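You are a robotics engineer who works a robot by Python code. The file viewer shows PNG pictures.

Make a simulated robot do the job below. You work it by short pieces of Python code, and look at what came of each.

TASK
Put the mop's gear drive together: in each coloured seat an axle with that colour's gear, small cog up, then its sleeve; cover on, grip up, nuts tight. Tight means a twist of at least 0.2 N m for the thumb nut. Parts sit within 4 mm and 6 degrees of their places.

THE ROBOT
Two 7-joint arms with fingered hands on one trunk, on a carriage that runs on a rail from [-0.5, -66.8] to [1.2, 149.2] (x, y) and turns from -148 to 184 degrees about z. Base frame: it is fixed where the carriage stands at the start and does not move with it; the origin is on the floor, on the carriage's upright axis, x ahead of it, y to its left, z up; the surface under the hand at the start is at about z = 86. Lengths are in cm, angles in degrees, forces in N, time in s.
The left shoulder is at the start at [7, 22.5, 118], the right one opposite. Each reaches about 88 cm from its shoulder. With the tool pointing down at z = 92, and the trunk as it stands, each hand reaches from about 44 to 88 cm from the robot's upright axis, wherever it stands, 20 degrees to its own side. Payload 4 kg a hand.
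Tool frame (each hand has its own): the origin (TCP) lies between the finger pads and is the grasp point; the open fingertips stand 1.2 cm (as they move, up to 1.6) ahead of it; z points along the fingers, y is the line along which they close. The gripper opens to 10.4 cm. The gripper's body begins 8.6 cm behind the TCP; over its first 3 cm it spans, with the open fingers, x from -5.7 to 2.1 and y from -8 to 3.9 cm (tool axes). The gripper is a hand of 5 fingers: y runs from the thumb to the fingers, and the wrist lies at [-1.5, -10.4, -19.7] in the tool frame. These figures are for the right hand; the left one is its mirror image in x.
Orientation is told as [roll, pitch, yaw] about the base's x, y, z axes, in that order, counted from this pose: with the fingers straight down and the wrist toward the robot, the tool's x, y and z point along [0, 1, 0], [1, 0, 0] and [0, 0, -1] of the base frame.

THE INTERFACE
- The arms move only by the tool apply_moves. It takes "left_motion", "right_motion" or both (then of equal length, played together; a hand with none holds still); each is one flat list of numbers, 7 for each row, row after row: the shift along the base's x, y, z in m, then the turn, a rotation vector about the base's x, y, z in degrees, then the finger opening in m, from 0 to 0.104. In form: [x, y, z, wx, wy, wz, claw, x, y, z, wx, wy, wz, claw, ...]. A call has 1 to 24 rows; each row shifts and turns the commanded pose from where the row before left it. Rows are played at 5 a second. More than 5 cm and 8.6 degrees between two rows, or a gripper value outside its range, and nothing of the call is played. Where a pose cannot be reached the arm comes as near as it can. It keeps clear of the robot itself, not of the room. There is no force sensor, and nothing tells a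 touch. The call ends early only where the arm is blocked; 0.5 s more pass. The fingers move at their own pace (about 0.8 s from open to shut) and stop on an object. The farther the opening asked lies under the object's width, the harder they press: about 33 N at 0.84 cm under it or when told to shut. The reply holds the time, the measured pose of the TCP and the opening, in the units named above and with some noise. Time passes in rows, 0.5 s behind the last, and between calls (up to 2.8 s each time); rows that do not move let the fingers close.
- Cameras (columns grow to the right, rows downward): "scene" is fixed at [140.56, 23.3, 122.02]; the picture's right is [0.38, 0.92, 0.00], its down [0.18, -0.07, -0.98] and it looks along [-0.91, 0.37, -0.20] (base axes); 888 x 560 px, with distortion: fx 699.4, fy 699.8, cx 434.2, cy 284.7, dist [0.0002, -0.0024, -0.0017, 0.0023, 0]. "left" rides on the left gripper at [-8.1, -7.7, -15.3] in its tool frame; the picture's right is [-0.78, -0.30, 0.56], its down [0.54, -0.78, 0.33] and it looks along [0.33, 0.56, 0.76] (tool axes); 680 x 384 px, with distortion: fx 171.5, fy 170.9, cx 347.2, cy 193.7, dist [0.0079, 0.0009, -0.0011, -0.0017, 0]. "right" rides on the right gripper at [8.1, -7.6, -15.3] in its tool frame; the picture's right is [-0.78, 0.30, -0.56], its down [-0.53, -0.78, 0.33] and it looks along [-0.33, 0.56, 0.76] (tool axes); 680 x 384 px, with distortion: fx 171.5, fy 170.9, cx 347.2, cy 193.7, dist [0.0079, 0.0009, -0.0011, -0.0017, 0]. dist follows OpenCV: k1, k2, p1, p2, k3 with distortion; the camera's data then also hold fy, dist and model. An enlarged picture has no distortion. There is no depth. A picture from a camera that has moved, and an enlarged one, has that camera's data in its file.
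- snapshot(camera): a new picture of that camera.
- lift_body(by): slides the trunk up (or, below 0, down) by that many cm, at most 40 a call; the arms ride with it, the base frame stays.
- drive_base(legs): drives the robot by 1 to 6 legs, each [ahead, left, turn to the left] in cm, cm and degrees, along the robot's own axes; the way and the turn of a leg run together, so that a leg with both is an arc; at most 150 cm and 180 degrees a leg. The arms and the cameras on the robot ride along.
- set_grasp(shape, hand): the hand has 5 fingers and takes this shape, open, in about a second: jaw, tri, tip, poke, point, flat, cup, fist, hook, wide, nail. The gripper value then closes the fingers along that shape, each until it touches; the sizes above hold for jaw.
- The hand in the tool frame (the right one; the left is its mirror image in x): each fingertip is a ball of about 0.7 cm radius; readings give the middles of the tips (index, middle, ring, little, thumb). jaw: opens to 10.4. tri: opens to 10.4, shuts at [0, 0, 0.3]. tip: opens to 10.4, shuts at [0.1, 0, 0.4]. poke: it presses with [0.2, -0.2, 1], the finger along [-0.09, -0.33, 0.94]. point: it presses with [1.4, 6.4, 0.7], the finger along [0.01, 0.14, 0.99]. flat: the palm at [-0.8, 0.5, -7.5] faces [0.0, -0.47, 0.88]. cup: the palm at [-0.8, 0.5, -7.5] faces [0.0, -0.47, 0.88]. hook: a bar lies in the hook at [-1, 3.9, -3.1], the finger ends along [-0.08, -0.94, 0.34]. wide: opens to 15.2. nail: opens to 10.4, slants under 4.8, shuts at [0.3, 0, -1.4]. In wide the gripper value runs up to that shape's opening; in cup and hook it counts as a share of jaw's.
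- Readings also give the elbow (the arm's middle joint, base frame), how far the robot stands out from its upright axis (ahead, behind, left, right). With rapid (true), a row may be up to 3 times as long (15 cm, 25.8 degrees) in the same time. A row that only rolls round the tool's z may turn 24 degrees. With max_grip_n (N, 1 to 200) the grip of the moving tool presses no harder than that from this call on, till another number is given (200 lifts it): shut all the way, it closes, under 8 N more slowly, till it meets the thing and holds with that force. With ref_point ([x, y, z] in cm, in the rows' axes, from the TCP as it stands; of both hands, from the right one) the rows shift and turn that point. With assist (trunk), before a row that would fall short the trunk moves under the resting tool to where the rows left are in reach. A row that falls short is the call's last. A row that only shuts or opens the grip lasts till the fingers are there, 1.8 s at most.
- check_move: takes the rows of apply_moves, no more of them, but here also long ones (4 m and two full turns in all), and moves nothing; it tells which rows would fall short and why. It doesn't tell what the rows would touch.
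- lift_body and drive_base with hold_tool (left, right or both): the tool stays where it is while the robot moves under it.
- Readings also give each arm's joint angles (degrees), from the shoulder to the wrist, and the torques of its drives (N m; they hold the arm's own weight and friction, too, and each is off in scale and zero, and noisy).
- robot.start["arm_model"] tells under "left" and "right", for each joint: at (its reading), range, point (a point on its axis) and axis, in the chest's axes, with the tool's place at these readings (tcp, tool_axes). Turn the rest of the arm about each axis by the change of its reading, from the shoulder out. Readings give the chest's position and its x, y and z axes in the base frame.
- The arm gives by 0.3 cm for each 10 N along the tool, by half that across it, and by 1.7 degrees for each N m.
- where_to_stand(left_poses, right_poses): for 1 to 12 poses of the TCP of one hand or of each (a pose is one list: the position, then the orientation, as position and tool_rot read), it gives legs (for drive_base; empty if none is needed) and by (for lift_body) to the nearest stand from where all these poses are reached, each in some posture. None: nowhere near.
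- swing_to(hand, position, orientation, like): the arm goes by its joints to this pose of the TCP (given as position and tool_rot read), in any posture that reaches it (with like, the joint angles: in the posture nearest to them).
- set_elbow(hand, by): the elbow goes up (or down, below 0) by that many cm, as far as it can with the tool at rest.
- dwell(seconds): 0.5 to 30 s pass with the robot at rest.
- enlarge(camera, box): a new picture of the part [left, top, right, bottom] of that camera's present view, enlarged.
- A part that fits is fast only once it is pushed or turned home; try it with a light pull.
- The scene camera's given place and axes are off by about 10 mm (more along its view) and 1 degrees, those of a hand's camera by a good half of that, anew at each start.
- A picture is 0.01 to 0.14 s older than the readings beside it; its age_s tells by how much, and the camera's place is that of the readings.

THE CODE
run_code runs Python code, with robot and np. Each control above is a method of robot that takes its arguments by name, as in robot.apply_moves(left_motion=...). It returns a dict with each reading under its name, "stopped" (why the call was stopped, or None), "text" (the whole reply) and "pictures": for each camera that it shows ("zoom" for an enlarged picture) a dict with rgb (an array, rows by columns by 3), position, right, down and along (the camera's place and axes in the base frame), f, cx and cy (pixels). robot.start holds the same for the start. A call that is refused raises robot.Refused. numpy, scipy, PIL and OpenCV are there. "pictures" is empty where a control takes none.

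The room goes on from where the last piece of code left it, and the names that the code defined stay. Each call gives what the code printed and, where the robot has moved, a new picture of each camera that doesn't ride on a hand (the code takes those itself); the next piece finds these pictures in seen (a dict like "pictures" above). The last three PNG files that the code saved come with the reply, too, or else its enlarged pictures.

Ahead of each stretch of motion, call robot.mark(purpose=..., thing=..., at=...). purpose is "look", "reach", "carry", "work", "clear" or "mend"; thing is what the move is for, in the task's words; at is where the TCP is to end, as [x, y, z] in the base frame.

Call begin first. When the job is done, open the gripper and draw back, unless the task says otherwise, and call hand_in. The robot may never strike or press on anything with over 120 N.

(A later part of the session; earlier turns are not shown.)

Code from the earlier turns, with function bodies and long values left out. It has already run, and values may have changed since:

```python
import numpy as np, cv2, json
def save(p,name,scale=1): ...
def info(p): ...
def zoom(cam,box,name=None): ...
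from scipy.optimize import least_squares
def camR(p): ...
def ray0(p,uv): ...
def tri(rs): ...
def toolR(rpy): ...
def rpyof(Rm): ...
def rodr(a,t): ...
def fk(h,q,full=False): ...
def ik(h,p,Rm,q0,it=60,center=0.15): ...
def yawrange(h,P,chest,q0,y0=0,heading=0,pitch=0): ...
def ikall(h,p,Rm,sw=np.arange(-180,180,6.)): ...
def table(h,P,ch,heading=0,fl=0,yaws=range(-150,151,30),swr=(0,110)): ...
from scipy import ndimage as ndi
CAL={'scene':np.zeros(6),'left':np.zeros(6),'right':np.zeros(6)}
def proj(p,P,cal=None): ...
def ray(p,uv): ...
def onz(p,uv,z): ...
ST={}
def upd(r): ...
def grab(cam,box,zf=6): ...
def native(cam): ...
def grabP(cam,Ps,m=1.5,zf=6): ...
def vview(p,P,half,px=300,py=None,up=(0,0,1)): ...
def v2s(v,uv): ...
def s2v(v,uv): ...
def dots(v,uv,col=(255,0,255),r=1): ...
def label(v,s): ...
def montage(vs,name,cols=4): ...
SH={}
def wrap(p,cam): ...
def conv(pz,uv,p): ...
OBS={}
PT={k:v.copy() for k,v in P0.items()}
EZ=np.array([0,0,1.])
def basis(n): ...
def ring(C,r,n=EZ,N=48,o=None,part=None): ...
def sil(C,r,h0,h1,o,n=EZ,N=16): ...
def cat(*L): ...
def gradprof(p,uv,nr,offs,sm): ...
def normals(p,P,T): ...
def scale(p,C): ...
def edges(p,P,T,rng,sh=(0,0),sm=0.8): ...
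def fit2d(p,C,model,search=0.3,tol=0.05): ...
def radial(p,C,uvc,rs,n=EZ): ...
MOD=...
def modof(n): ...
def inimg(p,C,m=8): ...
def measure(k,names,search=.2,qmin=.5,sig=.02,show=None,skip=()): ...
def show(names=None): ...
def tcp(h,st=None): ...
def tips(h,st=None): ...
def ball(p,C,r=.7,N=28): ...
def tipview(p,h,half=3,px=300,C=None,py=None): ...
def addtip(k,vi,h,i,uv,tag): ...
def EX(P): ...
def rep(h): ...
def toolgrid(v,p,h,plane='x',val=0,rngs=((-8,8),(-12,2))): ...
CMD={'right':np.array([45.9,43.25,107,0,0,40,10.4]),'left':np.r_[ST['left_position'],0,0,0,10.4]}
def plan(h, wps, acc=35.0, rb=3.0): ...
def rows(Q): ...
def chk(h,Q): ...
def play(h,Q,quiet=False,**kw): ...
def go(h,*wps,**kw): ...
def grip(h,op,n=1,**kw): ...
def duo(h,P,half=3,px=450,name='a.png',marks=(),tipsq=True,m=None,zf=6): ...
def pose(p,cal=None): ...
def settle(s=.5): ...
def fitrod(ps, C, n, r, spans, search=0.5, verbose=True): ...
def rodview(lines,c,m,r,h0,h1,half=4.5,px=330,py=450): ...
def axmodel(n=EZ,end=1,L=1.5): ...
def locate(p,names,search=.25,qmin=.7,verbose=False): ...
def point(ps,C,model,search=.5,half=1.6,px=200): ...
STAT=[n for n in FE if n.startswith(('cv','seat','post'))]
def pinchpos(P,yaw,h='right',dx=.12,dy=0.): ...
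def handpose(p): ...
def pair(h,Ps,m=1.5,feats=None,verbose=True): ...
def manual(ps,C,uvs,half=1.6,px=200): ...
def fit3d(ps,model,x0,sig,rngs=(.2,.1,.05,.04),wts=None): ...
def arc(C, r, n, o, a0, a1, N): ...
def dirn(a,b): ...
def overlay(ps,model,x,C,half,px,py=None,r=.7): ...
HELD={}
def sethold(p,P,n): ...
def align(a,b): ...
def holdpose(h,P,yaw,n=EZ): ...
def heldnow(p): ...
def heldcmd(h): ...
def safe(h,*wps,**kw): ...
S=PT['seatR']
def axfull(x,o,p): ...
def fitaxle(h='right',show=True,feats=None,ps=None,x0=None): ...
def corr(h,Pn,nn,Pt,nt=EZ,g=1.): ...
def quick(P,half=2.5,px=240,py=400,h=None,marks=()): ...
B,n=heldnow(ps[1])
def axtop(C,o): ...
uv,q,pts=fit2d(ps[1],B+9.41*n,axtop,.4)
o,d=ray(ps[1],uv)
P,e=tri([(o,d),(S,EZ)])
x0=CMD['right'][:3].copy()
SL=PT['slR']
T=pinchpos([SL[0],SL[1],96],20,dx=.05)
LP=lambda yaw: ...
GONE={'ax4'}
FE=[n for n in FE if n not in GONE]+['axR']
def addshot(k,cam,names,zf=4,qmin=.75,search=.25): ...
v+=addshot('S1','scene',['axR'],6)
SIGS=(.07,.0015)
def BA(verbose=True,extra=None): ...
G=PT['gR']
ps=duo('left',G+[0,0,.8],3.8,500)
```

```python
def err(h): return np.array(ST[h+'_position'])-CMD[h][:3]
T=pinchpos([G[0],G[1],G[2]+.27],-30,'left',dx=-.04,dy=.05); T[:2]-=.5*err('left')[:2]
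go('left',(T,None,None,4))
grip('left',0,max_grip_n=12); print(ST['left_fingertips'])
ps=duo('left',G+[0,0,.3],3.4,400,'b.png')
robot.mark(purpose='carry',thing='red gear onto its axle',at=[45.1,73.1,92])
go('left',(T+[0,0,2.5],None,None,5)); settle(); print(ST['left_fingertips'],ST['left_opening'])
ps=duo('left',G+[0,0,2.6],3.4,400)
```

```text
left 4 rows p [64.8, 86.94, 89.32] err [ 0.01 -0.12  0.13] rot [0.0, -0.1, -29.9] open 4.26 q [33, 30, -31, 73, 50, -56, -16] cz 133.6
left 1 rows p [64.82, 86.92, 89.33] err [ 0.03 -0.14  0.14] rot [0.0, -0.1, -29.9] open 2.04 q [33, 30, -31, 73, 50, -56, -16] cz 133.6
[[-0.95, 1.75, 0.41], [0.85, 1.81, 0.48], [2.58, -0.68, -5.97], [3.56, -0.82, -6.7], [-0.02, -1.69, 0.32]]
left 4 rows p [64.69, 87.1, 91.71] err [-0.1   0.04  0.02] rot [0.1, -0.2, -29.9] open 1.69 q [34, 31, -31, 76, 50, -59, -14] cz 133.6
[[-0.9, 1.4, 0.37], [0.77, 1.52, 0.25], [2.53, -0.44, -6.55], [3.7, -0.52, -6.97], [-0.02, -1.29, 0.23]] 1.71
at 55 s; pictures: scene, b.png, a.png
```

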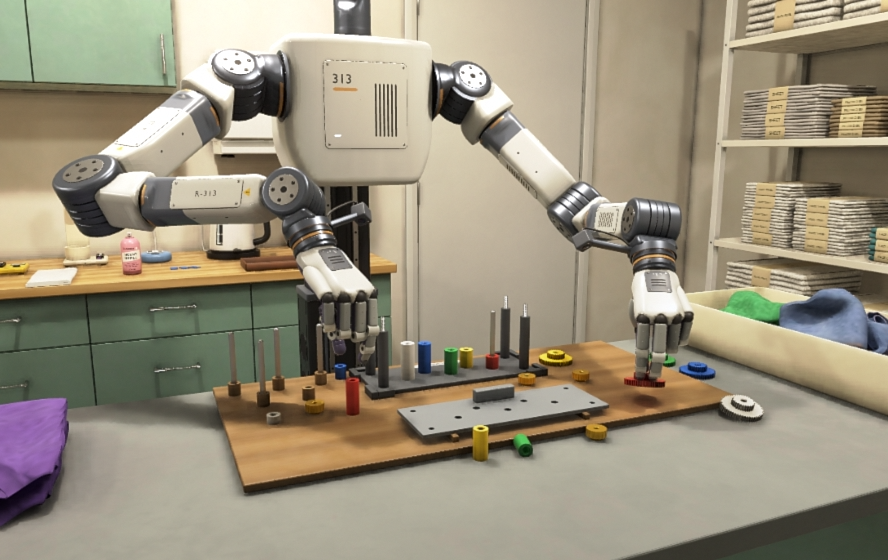

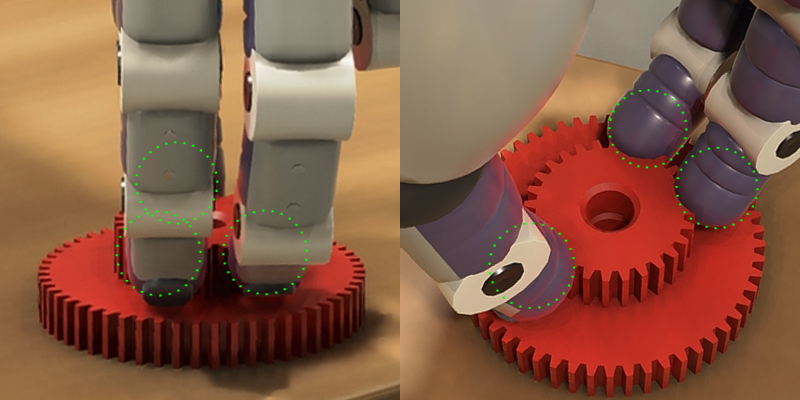

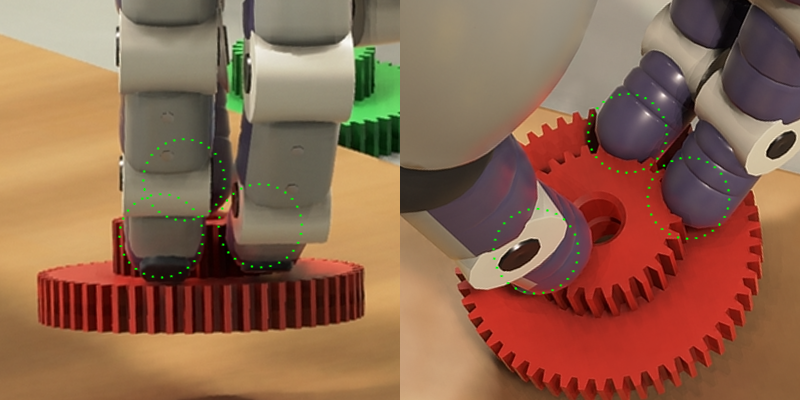

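```python
robot.mark(purpose='mend',thing='red gear, set down and gripped anew',at=[T[0],T[1],89.2])
go('left',(T+[0,0,.85],None,None,3))
grip('left',4.4); settle(); print(ST['left_fingertips'],ST['left_opening'])
ps=pair('left',[G],3.2,feats=STAT+['nut2','nut3','gY'])
P,e,vs=point(ps,G,MOD['g'],.6,3.2,400); print(P,e); montage(vs,'a.png')
```

```text
left 4 rows p [64.88, 86.95, 90.14] err [ 0.09 -0.11  0.1 ] rot [0.0, -0.1, -29.9] open 1.71 q [34, 30, -31, 74, 50, -57, -15] cz 133.6
left 1 rows p [64.9, 86.95, 90.15] err [ 0.11 -0.11  0.11] rot [0.0, -0.1, -29.9] open 4.37 q [34, 30, -31, 74, 50, -57, -15] cz 133.6
[[-0.86, 2.82, 0.43], [0.93, 2.85, 0.39], [2.47, -0.71, -5.59], [3.69, -0.93, -6.22], [-0.03, -2.98, 0.29]] 4.37
locate 7 d [0.   0.09 0.06] [-0.01 -0.02 -0.03] res 0.005
[64.878 86.836 89.108] [0.03 0.03]
at 58 s; pictures: scene, a.png
```

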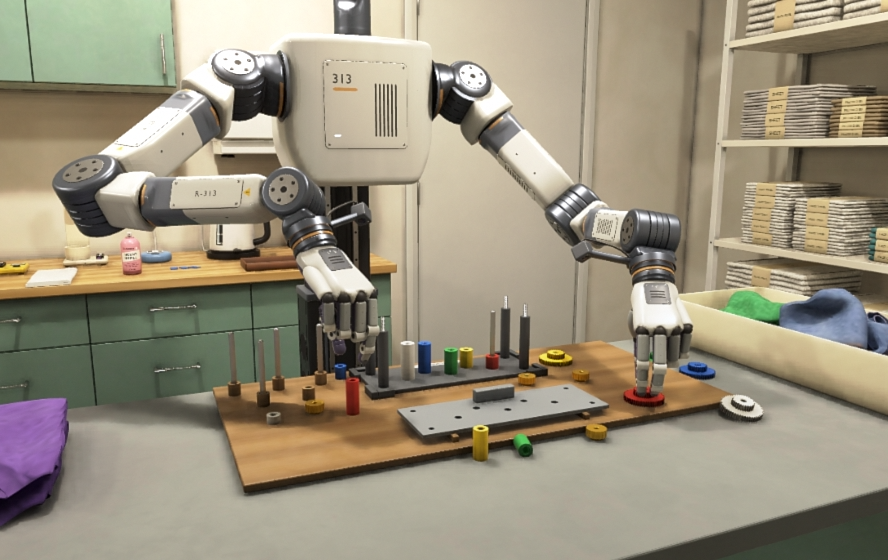

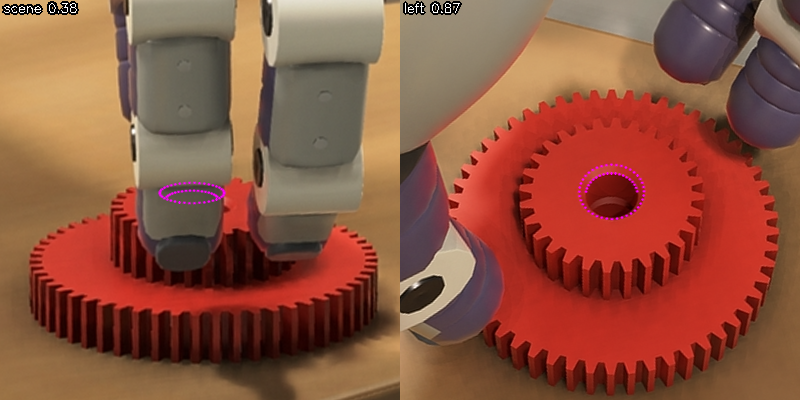

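```python
uv,q,_=fit2d(ps[1],G,MOD['g'],.6); G1=onz(ps[1],uv,88.92); print(G1)
ori=[0,-2.5,-30]
T=pinchpos([G1[0],G1[1],88.92],ori,'left',dx=-.04,dy=.05); T[:2]-=.5*err('left')[:2]
go('left',(T,ori,3.9,3)); settle(); rep('left'); print(ST['left_fingertips'])
ps=duo('left',G1+[0,0,0],3.4,400,'b.png')
```

```text
[65.018 86.897 88.92 ]
left 3 rows p [64.87, 86.74, 89.03] err [-0.03 -0.2   0.11] rot [-0.1, -2.6, -30.0] open 3.81 q [32, 30, -30, 74, 50, -53, -17] cz 133.6
left t 59.5 p [64.89, 86.72, 89.06] rot [-0.1, -2.6, -30.0] open 3.71 q [32, 30, -30, 74, 50, -53, -17] chest [0.43, 62.86, 133.61] stop None
[[-0.96, 2.63, 0.56], [0.89, 2.76, 0.4], [2.48, -0.71, -5.54], [3.63, -0.88, -6.13], [-0.07, -2.72, 0.3]]
at 60 s; pictures: scene, b.png
```

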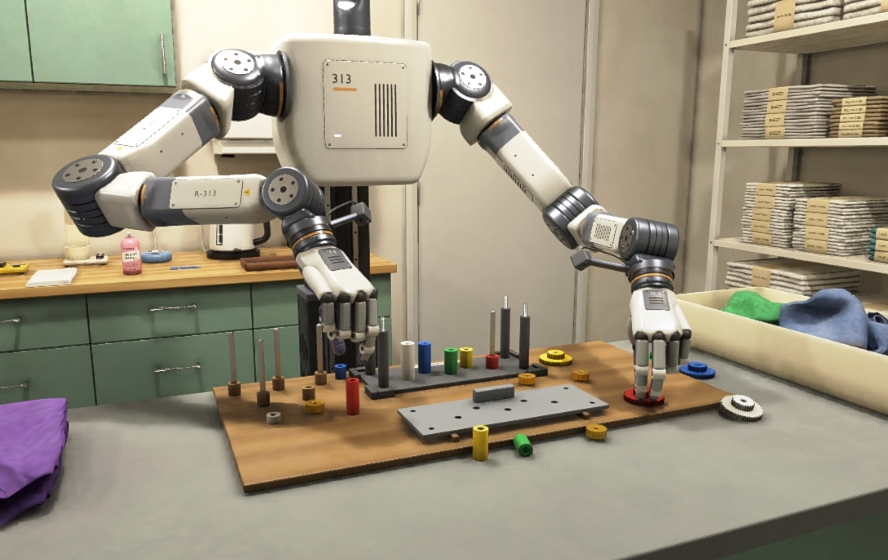

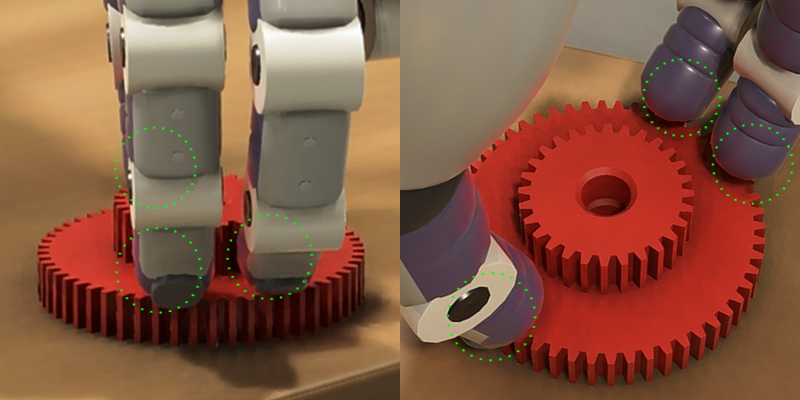

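```python
grip('left',0,max_grip_n=5); settle(); rep('left'); print(ST['left_fingertips'])
ps=duo('left',G1+[0,0,0],3.4,400,'b.png')
```

```text
left 1 rows p [64.88, 86.75, 89.14] err [-0.02 -0.19  0.22] rot [-0.1, -2.6, -30.0] open 2.61 q [32, 30, -30, 74, 50, -53, -17] cz 133.8
left t 60.8 p [64.88, 86.76, 89.11] rot [-0.1, -2.6, -30.0] open 2.6 q [32, 30, -30, 74, 50, -53, -17] chest [0.35, 62.88, 133.79] stop None
[[-0.74, 1.74, 0.4], [0.86, 1.91, 0.37], [2.49, -0.67, -5.75], [3.59, -0.76, -6.36], [-0.06, -2.32, 0.27]]
at 61 s; pictures: scene, b.png
```

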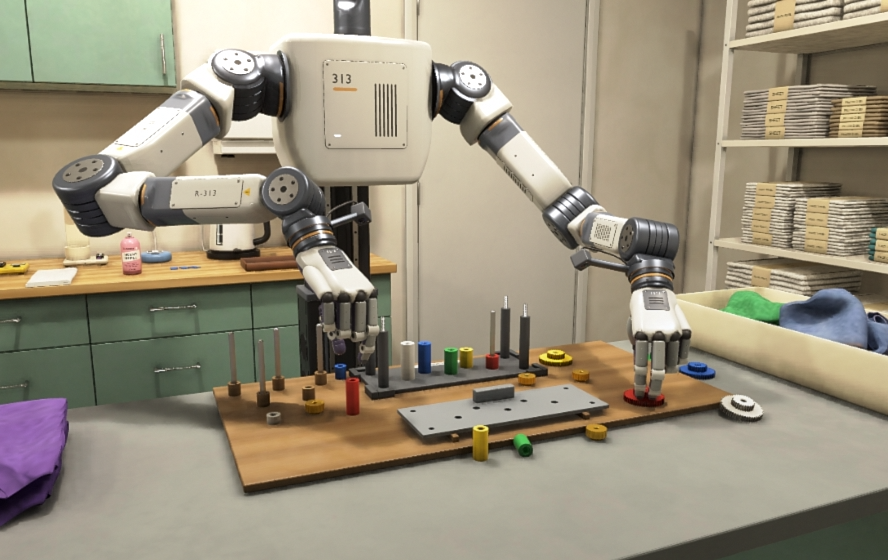

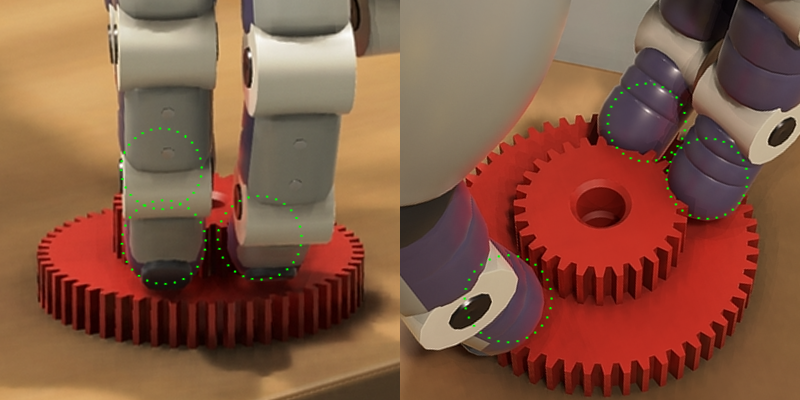

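```python
robot.mark(purpose='carry',thing='red gear onto its axle',at=[45.1,73.1,92])
go('left',(T+[0,0,1.8],None,None,2.5)); settle(); print(ST['left_fingertips'],ST['left_opening'])
ps=duo('left',G1+[0,0,1.6],3.4,400)
```

```text
left 5 rows p [64.97, 86.96, 90.81] err [0.07 0.02 0.09] rot [-0.1, -2.6, -30.0] open 2.56 q [32, 31, -30, 76, 50, -55, -16] cz 133.7
[[-0.93, 1.84, 0.48], [0.86, 1.91, 0.37], [2.5, -0.58, -6.35], [3.75, -0.58, -6.89], [-0.06, -2.32, 0.27]] 2.56
at 63 s; pictures: scene, a.png
```

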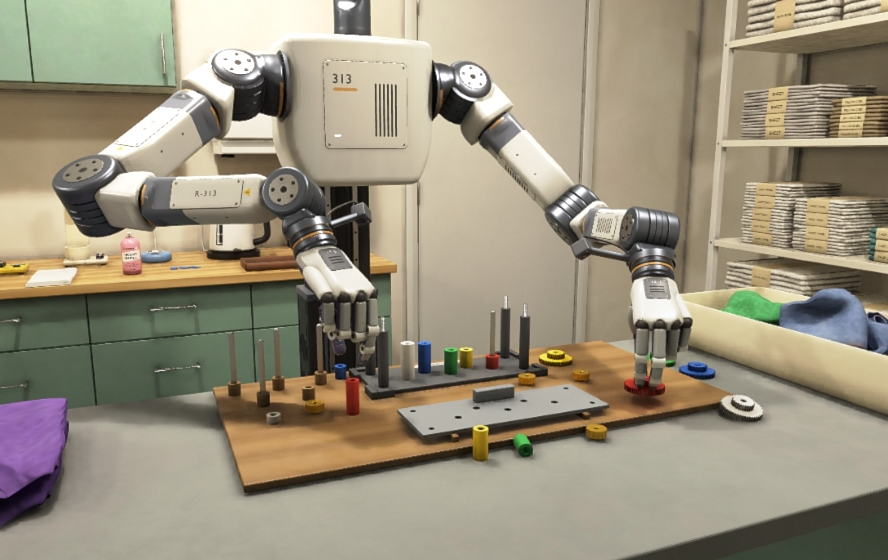

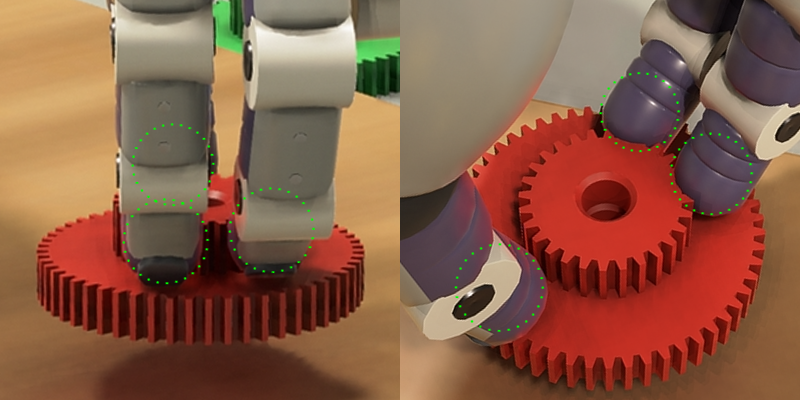

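```python
def frame(n):
    n=np.array(n,float); n/=np.linalg.norm(n); return align(EZ,n)
def phase(p,C,n,N,r0,r1,mask=None):
    F=frame(n); t=np.linspace(0,2*np.pi,N*16,endpoint=False); tot=0; img=p['rgb'].astype(np.float32).sum(2)
    for r in np.linspace(r0,r1,3):
        P=C+r*(np.c_[np.cos(t),np.sin(t),0*t]@F.T); uv=proj(p,P); I=ndi.map_coordinates(img,uv[:,::-1].T,order=1,mode='nearest')
        I=I-ndi.uniform_filter1d(I,16,mode='wrap'); I=np.clip(I/(np.sqrt(ndi.uniform_filter1d(I*I,32,mode='wrap'))+6),-1.5,1.5)
        w=1 if mask is None else mask(P)
        tot=tot+np.mean(w*I*np.exp(1j*N*t))
    return np.angle(tot)/N,abs(tot)/3
def occl(p,h=None,rad=.85):
    # mask of points hidden by the gripping fingers
    o,_=pose(p); caps=[]
    for hh in ([h] if h else []):
        pp,Rm=tcp(hh,p['st']); T=np.array(p['st'][hh+'_fingertips']); s=1 if hh=='right' else -1
        for i in ([0,1,4] if T[1,2]>-2 else [0,4]):
            sg=-1 if i==4 else 1; a=T[i]; b=a+[0,sg*.9,-1.0 if sg>0 else -1.6]; c=b+[s*.2*(i!=1),sg*1.2,-2.6]; d=c+[s*.3,0,-4]
            caps+=[(pp+Rm@u,pp+Rm@v,r) for u,v,r in((a,b,rad),(b,c,rad+.1),(c,d,rad+.4))]
    def f(P):
        ok=np.ones(len(P),bool); D=P-o; L=np.linalg.norm(D,axis=1); D=D/L[:,None]
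        for a,b,r in caps:
            for t in np.linspace(0,1,6):
                c=a+(b-a)*t-o; s=D@c; ok&=~((np.linalg.norm(c-s[:,None]*D,axis=1)<r)&(s<L+.3))
        return ok
    return f
def teeth(N,ph,z):
    ra,rf=(N+2)/20,(N-2.5)/20; a=ph+2*np.pi*np.arange(N)/N; rad=np.c_[np.cos(a),np.sin(a),0*a]; tan=np.c_[-np.sin(a),np.cos(a),0*a]; zz=np.array([0,0,z]); rp=(ra+rf)/2
    return dict(tip=(ra*rad+zz,tan),f1=(rp*rad+.07*tan+zz,rad-.27*tan),f2=(rp*rad-.07*tan+zz,rad+.27*tan))
def gearmodel(ps,x0,h=None,extra=None):
    sel={}
    def raw(x,o,p):
        C=x[:3]; F=frame(dirn(x[3],x[4])); S=teeth(28,x[5],0); B=teeth(54,x[6],-.9); U=teeth(54,x[6],-1.7)
        L=[S['tip'],S['f1'],S['f2'],B['tip'],B['f1'],B['f2'],U['tip']]; P,T=cat(*L); kind=np.concatenate([[i]*len(l[0]) for i,l in enumerate(L)])
        return P,T,kind,C,F
    def model(x,o,p):
        P,T,kind,C,F=raw(x,o,p); W=C+P@F.T; T=T@F.T; T/=np.linalg.norm(T,axis=1)[:,None]; n=F[:,2]
        R1=ring(C,.515,n,32); S1=sil(C,2.79,-1.55,-1.05,o,n,5); S2=sil(C,1.49,-.7,-.15,o,n,4)
        W=np.r_[W,R1[0],S1[0],S2[0]]; T=np.r_[T,R1[1],S1[1],S2[1]]
        if id(p) not in sel:
            v=F.T@(o-C); el=np.arctan2(v[2],np.hypot(*v[:2])); v2=v[:2]/np.hypot(*v[:2]); near=P[:,:2]@v2/np.hypot(P[:,0],P[:,1])
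            ok=np.where(kind==6,near>.2,True); lat=np.abs(P[:,0]*v2[1]-P[:,1]*v2[0])
            if el<.6: ok&=~np.isin(kind,(1,2,4,5)); ok&=~((kind==3)&(near<0)&(lat<1.6))
            ok=np.r_[ok,np.ones(len(W)-len(ok),bool)]
            ok&=occl(p,h)(W)
            if extra: ok&=extra(p,W)
            sel[id(p)]=ok
        return W[sel[id(p)]],T[sel[id(p)]]
    return model
def fitgear(ps,C,n,h=None,search=.4,show=True,extra=None):
    C=np.array(C,float); p=ps[-1]
    uv,q,_=fit2d(p,C,lambda C,o:cat(ring(C,.515,n,40),arc(C-.1*n,.415,n,o,100,260,14)),search); o,d=ray(p,uv); C=o+d*((C-o)@n)/(d@n)
    x=np.r_[C,n[0]/n[2],n[1]/n[2],0,0]
    for it in range(2):
        n=dirn(x[3],x[4]); m=occl(p,h); a,qa=phase(p,x[:3],n,28,1.36,1.44,m); b,qb=phase(p,x[:3]-.9*n,n,54,2.66,2.74,m); x[5:]=a,b
        M=gearmodel(ps,x,h,extra); x,q,s_=fit3d(ps,M,x,[.3,.3,.3,.05,.05,.02,.01],(.12,.07,.04) if it==0 else (.05,.03))
    print('gear',x[:5].round(3),'ph',np.degrees(x[5:]).round(2),'(%.2f %.2f)'%(np.degrees(a),np.degrees(b)),'q %.2f %.2f %.2f'%(q,qa,qb),s_[:5].round(3))
    if show: montage(overlay(ps,M,x,x[:3]-.7*n,3.2,420,380,r=.9),'a.png')
    return x
FL=STAT+['nut2','nut3','gY']
ps=pair('left',[G1+[0,0,1]],3.2,feats=FL)
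x=fitgear(ps,G1+[0,0,1.7],EZ,'left'); sethold(ps[1],x[:3],dirn(x[3],x[4]))
```

```text
locate 8 d [-0.02  0.06 -0.01] [-0.02  0.01 -0.  ] res 0.003
gear [65.064 86.865 90.552 -0.014  0.011] ph [-0.06  2.33] (-0.01 2.10) q 0.86 0.45 0.15 [0.004 0.004 0.005 0.002 0.003]
held [0.08 0.18 0.25] [-0.002  0.026 -1.   ]
at 63 s; pictures: a.png
```

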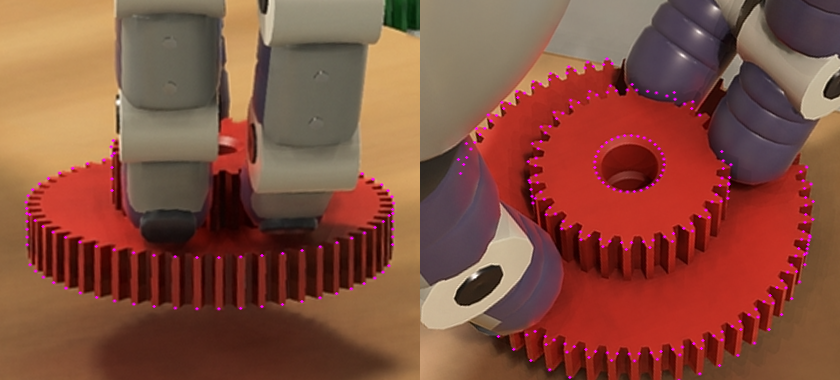

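```python
AX=PT['axR']; 
p1,r1=holdpose('left',AX+[0,0,1.7+.5],-85); print(p1,r1)
x0=CMD['left'].copy()
safe('left',((x0[0]-2,x0[1]-1,102.3),None,None,16,5),((p1[0],p1[1],102.3),r1,None,18,2),(p1,r1,None,6)); settle()
print(ST['left_fingertips'],ST['left_opening'])
C,n=heldcmd('left'); ps=pair('left',[C-[0,0,1.2]],3.2,feats=FL); C,n=heldnow(ps[1]); print(C,n)
x=fitgear(ps,C,n,'left')
P,e,vs=point(ps[:1]+[grabP('right',[AX],2)],AX,axmodel(),.3); print(P,e); montage(vs,'b.png')
```

```text
[45.035 73.253 99.841] [ -0.088  -1.509 -84.999]
left 13 rows p [44.91, 73.09, 99.61] err [-0.13 -0.16 -0.23] rot [-0.2, -1.4, -85.1] open 0.00 q [30, 37, -38, 111, 74, -78, -38] cz 133.7
[[-0.93, 0.23, 0.4], [0.89, 0.12, 0.32], [2.47, -0.52, -6.41], [3.61, -0.64, -6.83], [-0.02, -0.66, 0.2]] 0.0
locate 15 d [-0.    0.05  0.03] [-0.01  0.03 -0.06] res 0.009
[45.083 73.064 99.503] [ 0.004 -0.002  1.   ]
gear [44.961 73.322 99.487  0.001 -0.01 ] ph [3.58 1.96] (3.68 1.71) q 0.13 0.02 0.01 [0.01  0.009 0.009 0.006 0.005]
[45.16  73.07  97.425] [0.007 0.007]
at 66 s; pictures: scene, a.png, b.png
```

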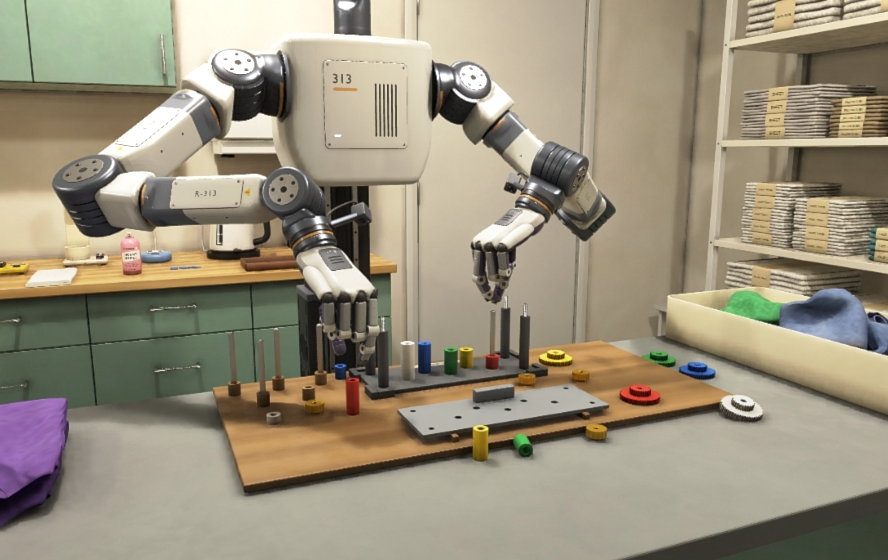

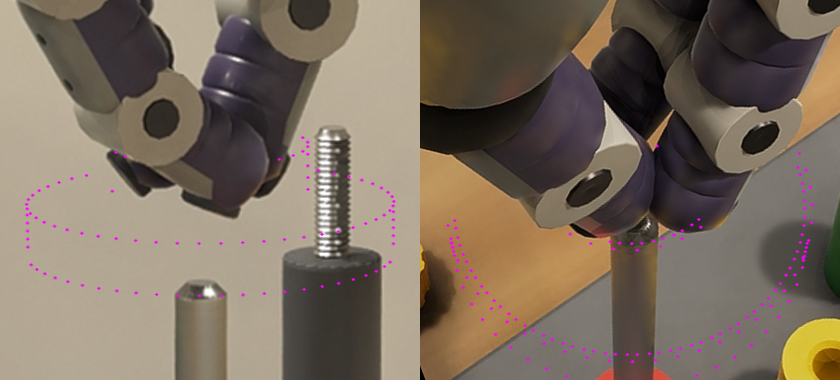

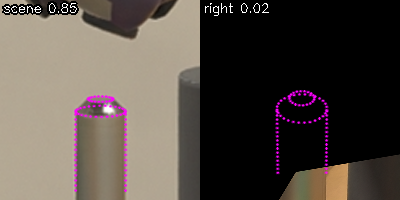

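```python
robot.mark(purpose='mend',thing='red gear, which slipped back onto the board',at=[64.3,86.8,89.2])
upd(robot.set_grasp(shape='nail',hand='left')); CMD['left'][6]=10.4; print(ST['left_fingertips'],ST['left_opening'])
grip('left',3.6); settle(); print(ST['left_fingertips'],ST['left_opening'])
pp,Rm=tcp('left'); pS=grabP('scene',[pp+[0,0,2]],5)
v=tipview(pS,'left',5,700,pp+[0,0,1.5]); toolgrid(v,pS,'left','x',-.2,((-5,5),(-6,2)))
pL=grabP('left',[pp],4); v2=tipview(pL,'left',4.5,700,pp)
montage([v,v2],'a.png')
```

```text
[[-0.09, 5.6, 0.3], [1.02, -0.55, -4.61], [2.56, -0.69, -5.75], [3.55, -0.84, -6.43], [0.02, -5.52, 0.29]] 9.13
left 1 rows p [44.94, 73.1, 99.63] err [-0.1  -0.15 -0.21] rot [-0.2, -1.3, -85.0] open 3.56 q [30, 37, -38, 111, 74, -78, -38] cz 133.7
[[-0.22, 2.52, -1.32], [0.87, -0.37, -4.71], [2.49, -0.71, -5.51], [3.62, -0.83, -6.14], [-0.06, -2.65, -1.49]] 3.61
at 70 s; pictures: scene, a.png
```

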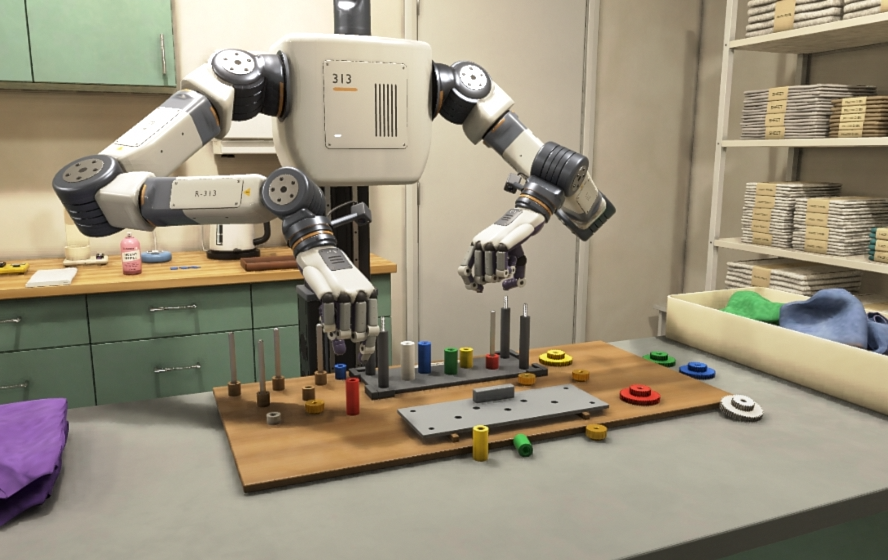

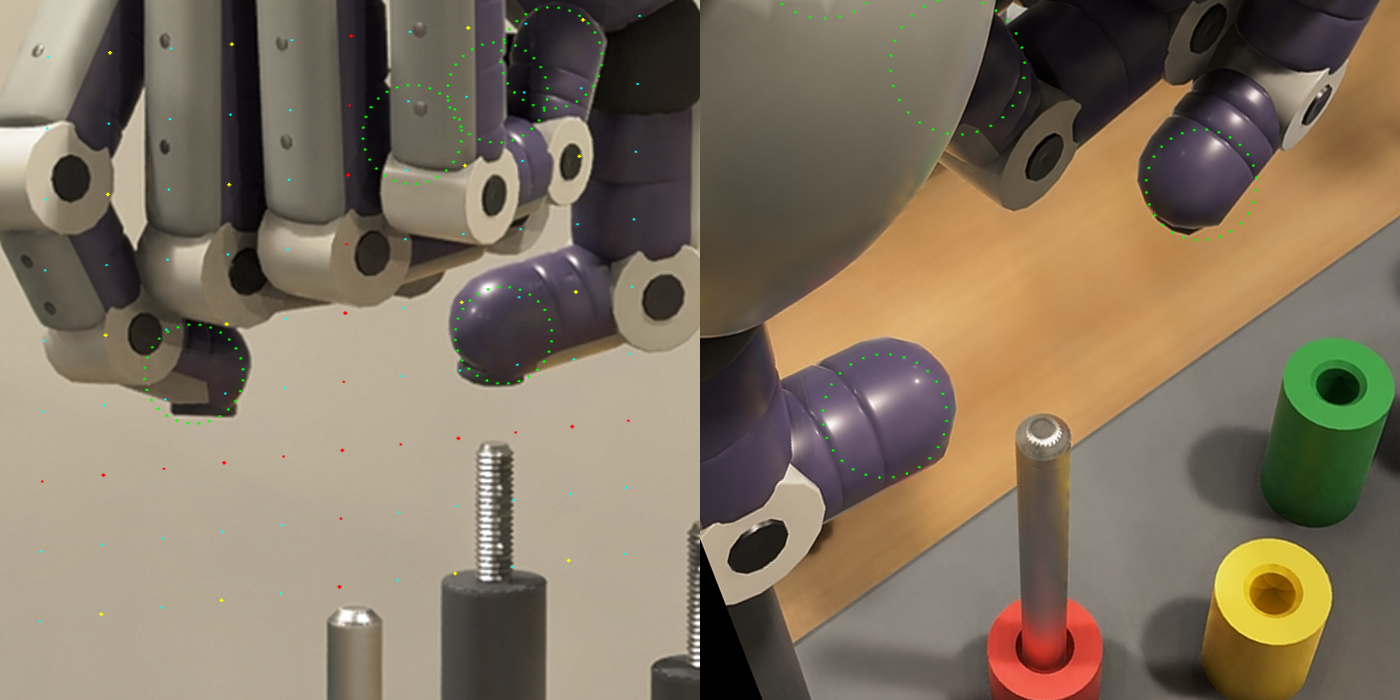

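```python
pS=grabP('scene',[[64.3,86.8,88.5]],4)
uv,q,pts=fit2d(pS,np.array([64.1,86.6,88.92]),MOD['g'],.9); G=onz(pS,uv,88.92); print(G,q)
montage([dots(vview(pS,G,3.4,400,260),pts)],'b.png')
assert q>.7
T=pinchpos([G[0],G[1],90.2],-50,'left',dx=.35)
x0=CMD['left'].copy()
safe('left',(x0[:3]+[0,0,1.5],None,None,12,1.2),((T[0]-3,T[1]-2,101),-55,3.8,22,5),(T,-50,3.8,14)); settle()
FL=STAT+['nut2','nut3','gY']
ps=pair('left',[G-[0,0,.8]],3.2,feats=FL); x=fitgear(ps,G,EZ,'left'); pp,Rm=handpose(ps[1]); print(pp,Rm.T@(x[:3]-pp),ST['left_fingertips'],ST['left_opening'])
```

```text
[65.159 86.062 88.92 ] 0.3016706109046936
Traceback (most recent call last):
  File "code46", line 5, in <module>
    assert q>.7
           ^^^^
AssertionError
at 70 s; pictures: b.png
```

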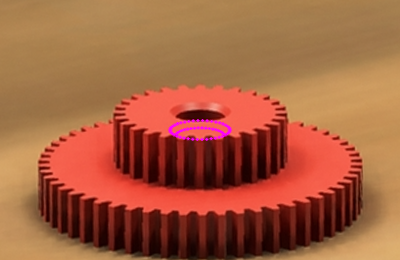

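```python
G=onz(pS,v2s(vview(pS,G,3.4,400,260),(201,111)),88.92)
uv,q,pts=fit2d(pS,G,MOD['g'],.1); G=onz(pS,uv,88.92); print(G,q)
assert q>.7
T=pinchpos([G[0],G[1],90.2],-50,'left',dx=.35)
x0=CMD['left'].copy()
safe('left',(x0[:3]+[0,0,1.5],None,None,12,1.2),((T[0]-3,T[1]-2,101),-55,3.8,22,5),(T,-50,3.8,14)); settle()
ps=pair('left',[G-[0,0,.8]],3.2,feats=FL); x=fitgear(ps,G,EZ,'left'); pp,Rm=handpose(ps[1]); print(pp,Rm.T@(x[:3]-pp),ST['left_fingertips'],ST['left_opening'])
```

```text
[64.41  86.705 88.92 ] 0.9509512782096863
left 11 rows p [64.7, 86.9, 90.07] err [ 0.02 -0.03 -0.13] rot [-0.1, 0.2, -50.1] open 3.77 q [39, 30, -33, 65, 66, -62, -44] cz 133.7
locate 10 d [-0.11  0.19 -0.06] [-0.06  0.08 -0.01] res 0.005
gear [64.409 86.705 88.914  0.001  0.005] ph [-1.86  0.52] (-1.77 0.56) q 0.87 0.56 0.38 [0.003 0.003 0.003 0.002 0.002]
[64.614 86.916 90.139] [-0.29   0.036  1.225] [[-0.22, 2.8, -1.42], [0.87, -0.37, -4.71], [2.49, -0.71, -5.51], [3.62, -0.83, -6.14], [-0.06, -2.65, -1.49]] 3.77
at 73 s; pictures: scene, a.png
```

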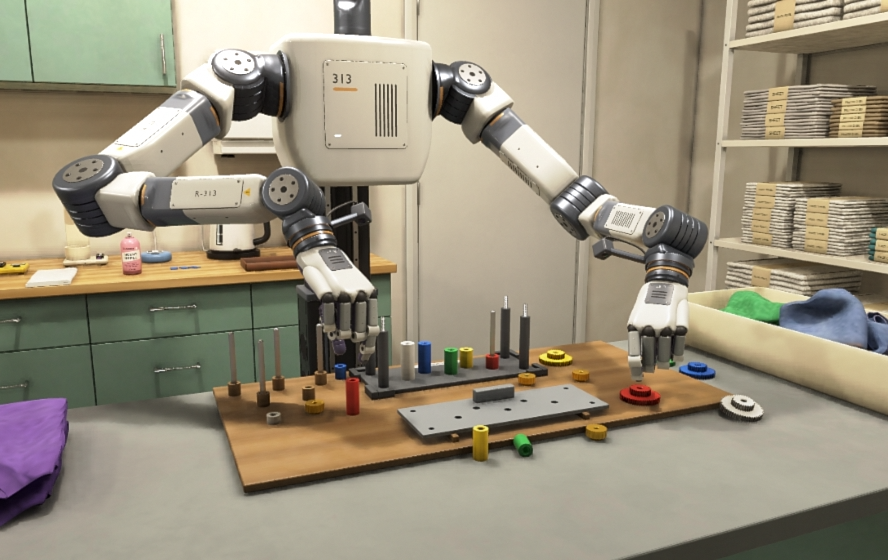

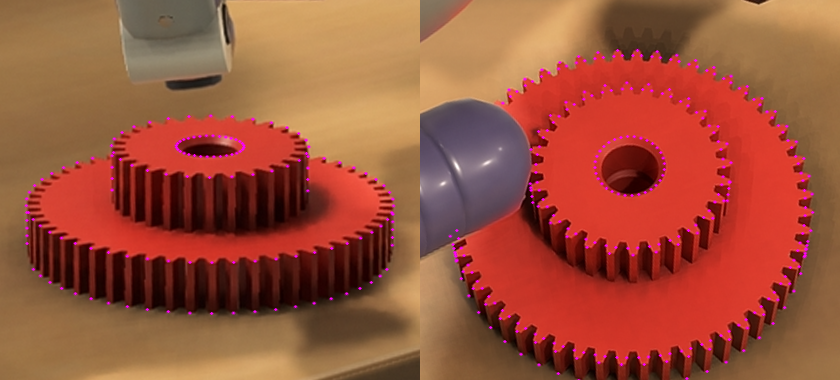

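```python
G=x[:3].copy(); T=CMD['left'][:3].copy(); T[2]=87.17
go('left',(T,None,None,4))
grip('left',0,max_grip_n=8); print(ST['left_fingertips'])
ps=duo('left',G-[0,0,.3],3.6,400,'b.png')
robot.mark(purpose='carry',thing='red gear onto its axle',at=[45.1,73.1,90.1])
go('left',(T+[0,0,2.4],None,None,4)); settle(); print(ST['left_fingertips'],ST['left_opening'])
def occl(p,h=None,rad=.85):
    o,_=pose(p); caps=[]
    for hh in ([h] if h else []):
        pp,Rm=tcp(hh,p['st']); T=np.array(p['st'][hh+'_fingertips']); s=1 if hh=='right' else -1; nail=p['st'][hh+'_shape']=='nail' and T[0,2]<-.8
        for i in ([0,1,4] if T[1,2]>-2 else [0,4]):
            sg=-1 if i==4 else 1; a=T[i]
            if nail: b=a+([0,1.3,-.5] if sg>0 else [0,-2.5,-.2]); c=b+([0,1.2,-2.3] if sg>0 else [0,.2,-3])
            else: b=a+[0,sg*.9,-1.0 if sg>0 else -1.6]; c=b+[s*.2*(i!=1),sg*1.2,-2.6]
            d=c+[s*.3,0,-4]
            caps+=[(pp+Rm@u,pp+Rm@v,r) for u,v,r in((a,b,rad),(b,c,rad+.1),(c,d,rad+(.4 if sg>0 else .9)))]
        for xx,zz in((-.9,-2.9),(-2.5,-3.1),(-4,-3.9))[(0 if T[1,2]<-2 else 1):]: caps.append((pp+Rm@[s*xx,2.4,zz],pp+Rm@[s*xx,-1.2,zz-.4],.85))
    def f(P):
        ok=np.ones(len(P),bool); D=P-o; L=np.linalg.norm(D,axis=1); D=D/L[:,None]
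        for a,b,r in caps:
            for t in np.linspace(0,1,6):
                c=a+(b-a)*t-o; s=D@c; ok&=~((np.linalg.norm(c-s[:,None]*D,axis=1)<r)&(s<L+.3))
        return ok
    return f
ps=pair('left',[G+[0,0,1.5]],3.2,feats=FL); x=fitgear(ps,G+[0,0,2.3],EZ,'left'); sethold(ps[1],x[:3],dirn(x[3],x[4]))
```

```text
left 5 rows p [64.63, 86.93, 87.38] err [-0.05  0.    0.21] rot [0.0, 0.1, -50.1] open 3.80 q [38, 28, -33, 60, 67, -59, -48] cz 133.7
left 1 rows p [64.82, 86.69, 87.27] err [ 0.14 -0.24  0.1 ] rot [0.0, -0.2, -50.0] open 2.72 q [38, 28, -33, 60, 67, -59, -48] cz 133.6
[[-0.36, 1.71, -1.41], [0.87, -0.37, -4.71], [2.49, -0.71, -5.51], [3.62, -0.83, -6.14], [-0.26, -2.53, -1.52]]
left 4 rows p [64.74, 86.9, 89.38] err [ 0.06 -0.03 -0.19] rot [0.0, 0.1, -50.1] open 2.26 q [39, 30, -33, 64, 66, -61, -45] cz 133.6
[[-0.32, 1.89, -1.46], [0.93, -0.26, -5.9], [2.46, -0.49, -6.51], [3.65, -0.64, -7.04], [-0.32, -2.05, -1.54]] 2.26
locate 10 d [-0.05  0.04  0.01] [-0.04  0.03 -0.1 ] res 0.003
gear [64.311 86.699 91.195 -0.019 -0.012] ph [0.74 3.11] (0.72 3.32) q 0.87 0.37 0.22 [0.004 0.004 0.005 0.002 0.004]
held [-0.44 -0.02 -1.61] [-0.024 -0.004 -1.   ]
at 77 s; pictures: scene, b.png, a.png
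```

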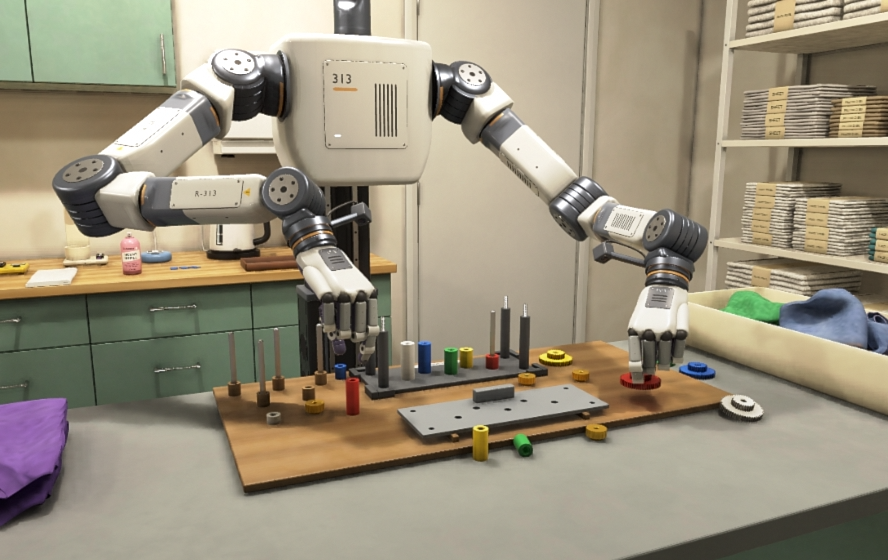

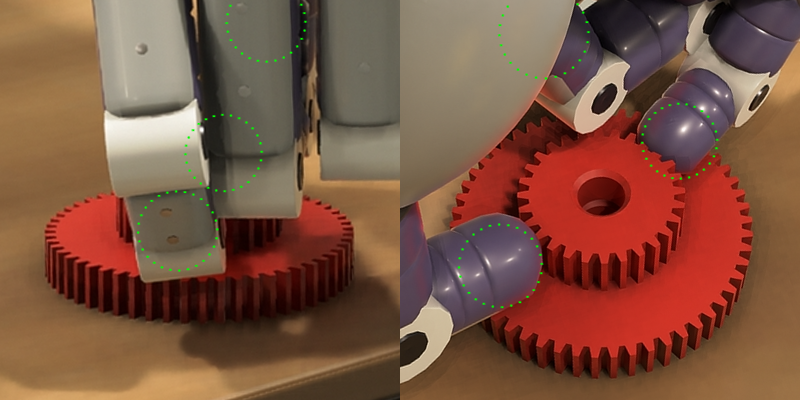

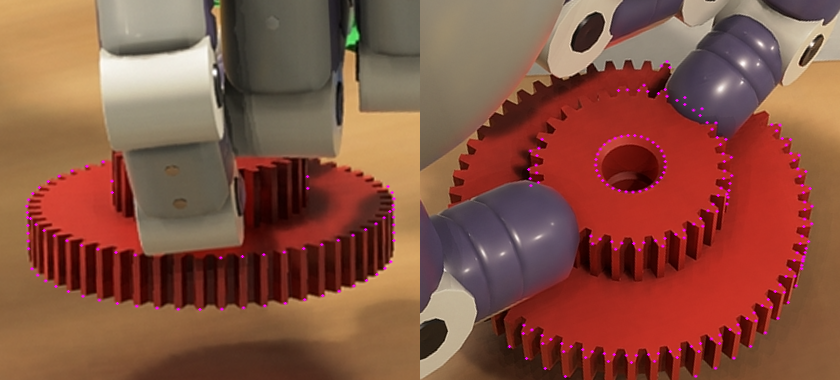

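```python
settle(1.0); print(ST['left_fingertips'],ST['left_opening'])
old=HELD['left']
ps=pair('left',[G+[0,0,1.5]],3.2,feats=FL); x=fitgear(ps,x[:3],dirn(x[3],x[4]),'left',show=False); sethold(ps[1],x[:3],dirn(x[3],x[4]))
assert np.linalg.norm(old[0]-HELD['left'][0])<.06 and np.linalg.norm(old[1]-HELD['left'][1])<.015
def safe(h,*wps,acc=35.,**kw):
    Q=plan(h,wps,acc); c=chk(h,Q)
    if 'every row is in reach' not in c['text']: print(c['text']); raise RuntimeError('reach')
    return play(h,Q,**kw)
AX=np.array([45.16,73.07,97.42])
p1,r1=holdpose('left',AX+[0,0,1.7+.6],-85); print(p1,r1)
x0=CMD['left'].copy()
safe('left',((x0[0]-4,x0[1]-2.5,100.3),-58,None,12,5),((p1[0],p1[1],100.3),r1,None,14,1.5),(p1,r1,None,5),acc=20); settle()
print(ST['left_fingertips'],ST['left_opening'])
C,n=heldcmd('left'); ps=pair('left',[C-[0,0,1.2]],3.2,feats=FL); C,n=heldnow(ps[1]); print(C,n)
x=fitgear(ps,C,n,'left')
```

```text
[[-0.32, 1.89, -1.46], [0.93, -0.26, -5.9], [2.46, -0.49, -6.51], [3.65, -0.64, -7.04], [-0.32, -2.05, -1.54]] 2.26
locate 9 d [-0.05  0.05  0.01] [-0.04  0.03 -0.11] res 0.002
gear [64.315 86.692 91.194 -0.019 -0.013] ph [ 0.74 -3.54] (0.73 -3.33) q 0.87 0.37 0.22 [0.004 0.004 0.005 0.002 0.004]
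held [-0.44 -0.02 -1.61] [-0.024 -0.003 -1.   ]
[45.563 73.089 98.1  ] [ -1.392   0.181 -85.002]
left 15 rows p [45.75, 73.04, 98.2] err [ 0.19 -0.05  0.1 ] rot [-1.3, 0.0, -85.0] open 2.26 q [30, 36, -39, 108, 72, -79, -40] cz 133.6
[[-0.32, 1.89, -1.46], [0.93, -0.26, -5.9], [2.45, -0.48, -6.51], [3.65, -0.64, -7.04], [-0.15, -2.02, -1.5]] 2.26
locate 12 d [-0.08  0.08 -0.  ] [-0.01  0.05 -0.03] res 0.01
[45.199 73.132 99.753] [0.    0.005 1.   ]
gear [45.243 73.126 99.751  0.003  0.001] ph [ 2.82 -0.14] (2.79 0.12) q 0.85 0.39 0.21 [0.005 0.005 0.008 0.004 0.003]
at 82 s; pictures: scene, a.png
```

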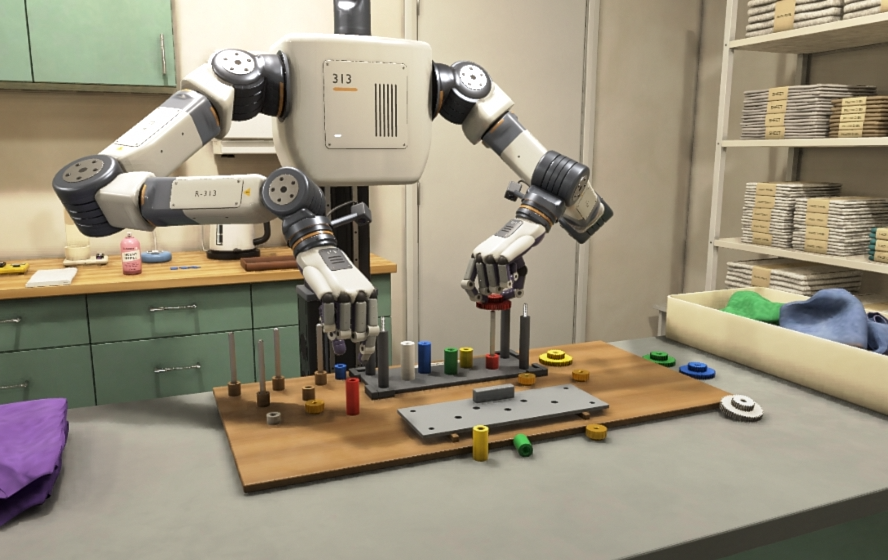

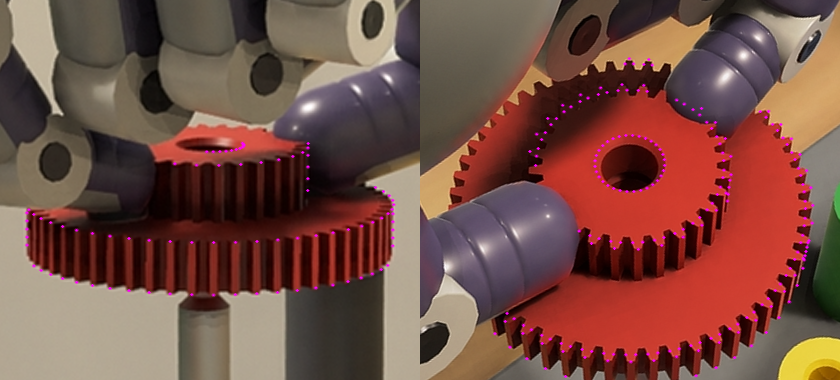

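```python
sethold(ps[1],x[:3],dirn(x[3],x[4]))
p2,r2=corr('left',x[:3],dirn(x[3],x[4]),AX+[0,0,1.7+.3])
go('left',(p2,r2,None,2,.1),(p2-[0,0,3.2],None,None,2.5)); print(ST['left_fingertips'])
C,n=heldcmd('left'); print(C,n)
montage(quick(C+[0,0,1.5],6,560,500,'left'),'a.png')
```

```text
held [-0.4  -0.01 -1.61] [-0.022  0.001 -1.   ]
left 8 rows p [45.41, 72.97, 94.61] err [-0.07 -0.07  0.04] rot [-1.1, 0.5, -85.0] open 2.26 q [28, 35, -41, 105, 70, -75, -43] cz 133.6
[[-0.32, 1.89, -1.46], [0.93, -0.26, -5.9], [2.45, -0.48, -6.51], [3.65, -0.64, -7.04], [-0.15, -2.02, -1.5]]
[45.043 72.935 96.226] [-0.002 -0.01   1.   ]
at 84 s; pictures: scene, a.png
```

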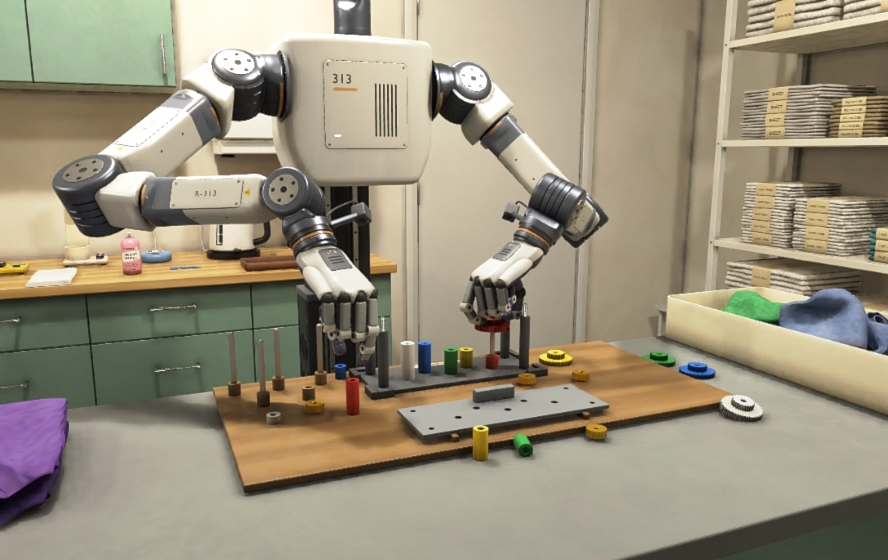

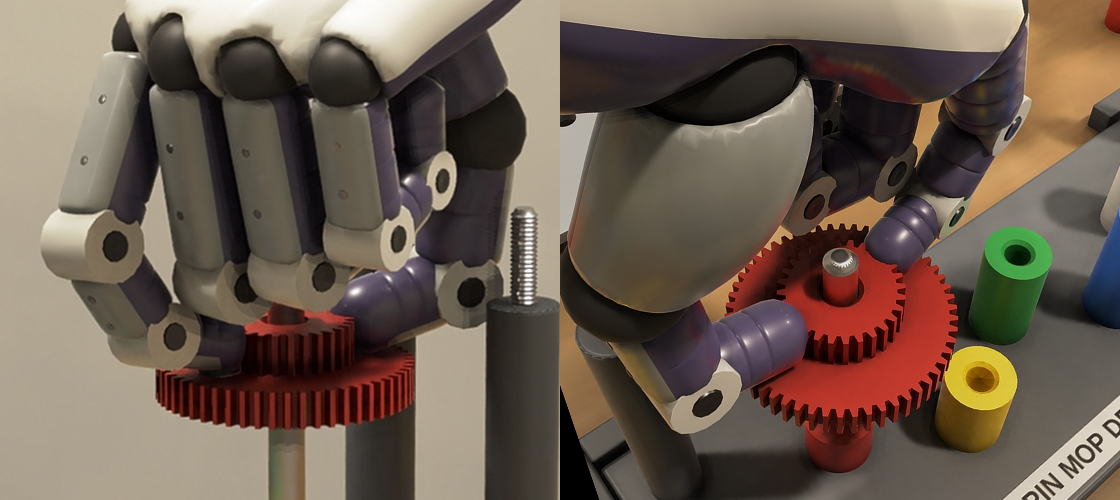

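```python
pp,Rm=tcp('left'); Cc=pp+Rm@[0,-4,-7]
pa=grabP('scene',[Cc],7); pb=grab('left',[100,60,480,384],2.5); pr=native('right')
def mesh(v,p,h,y,col):
    pp,Rm=tcp(h,p['st'])
    for xx in range(-3,4):
        for zz in range(-11,-1): dots(v,proj(p,pp+Rm@[xx,y,zz]),(255,0,0) if xx==0 else col,1.2)
v1=vview(pa,Cc,6,560); v2=vview(pb,Cc,9,560)
for v,p in((v1,pa),(v2,pb)):
    for n in('studFL','studNL'):
        for dz in np.arange(0,4.6,.5): dots(v,proj(p,ring(PT[n]+[0,0,dz],.3,N=8)[0]),(0,255,255),.6)
    for n in('postFL','postNL'): dots(v,proj(p,ring(PT[n]+[0,0,4.5],.77,N=24)[0]),(255,255,0),.9)
    dots(v,proj(p,ring(AX+[0,0,4.5],.4,N=24)[0]),(0,255,0),.9)
montage([v1,v2],'a.png')
```

```text
at 84 s; pictures: a.png
```

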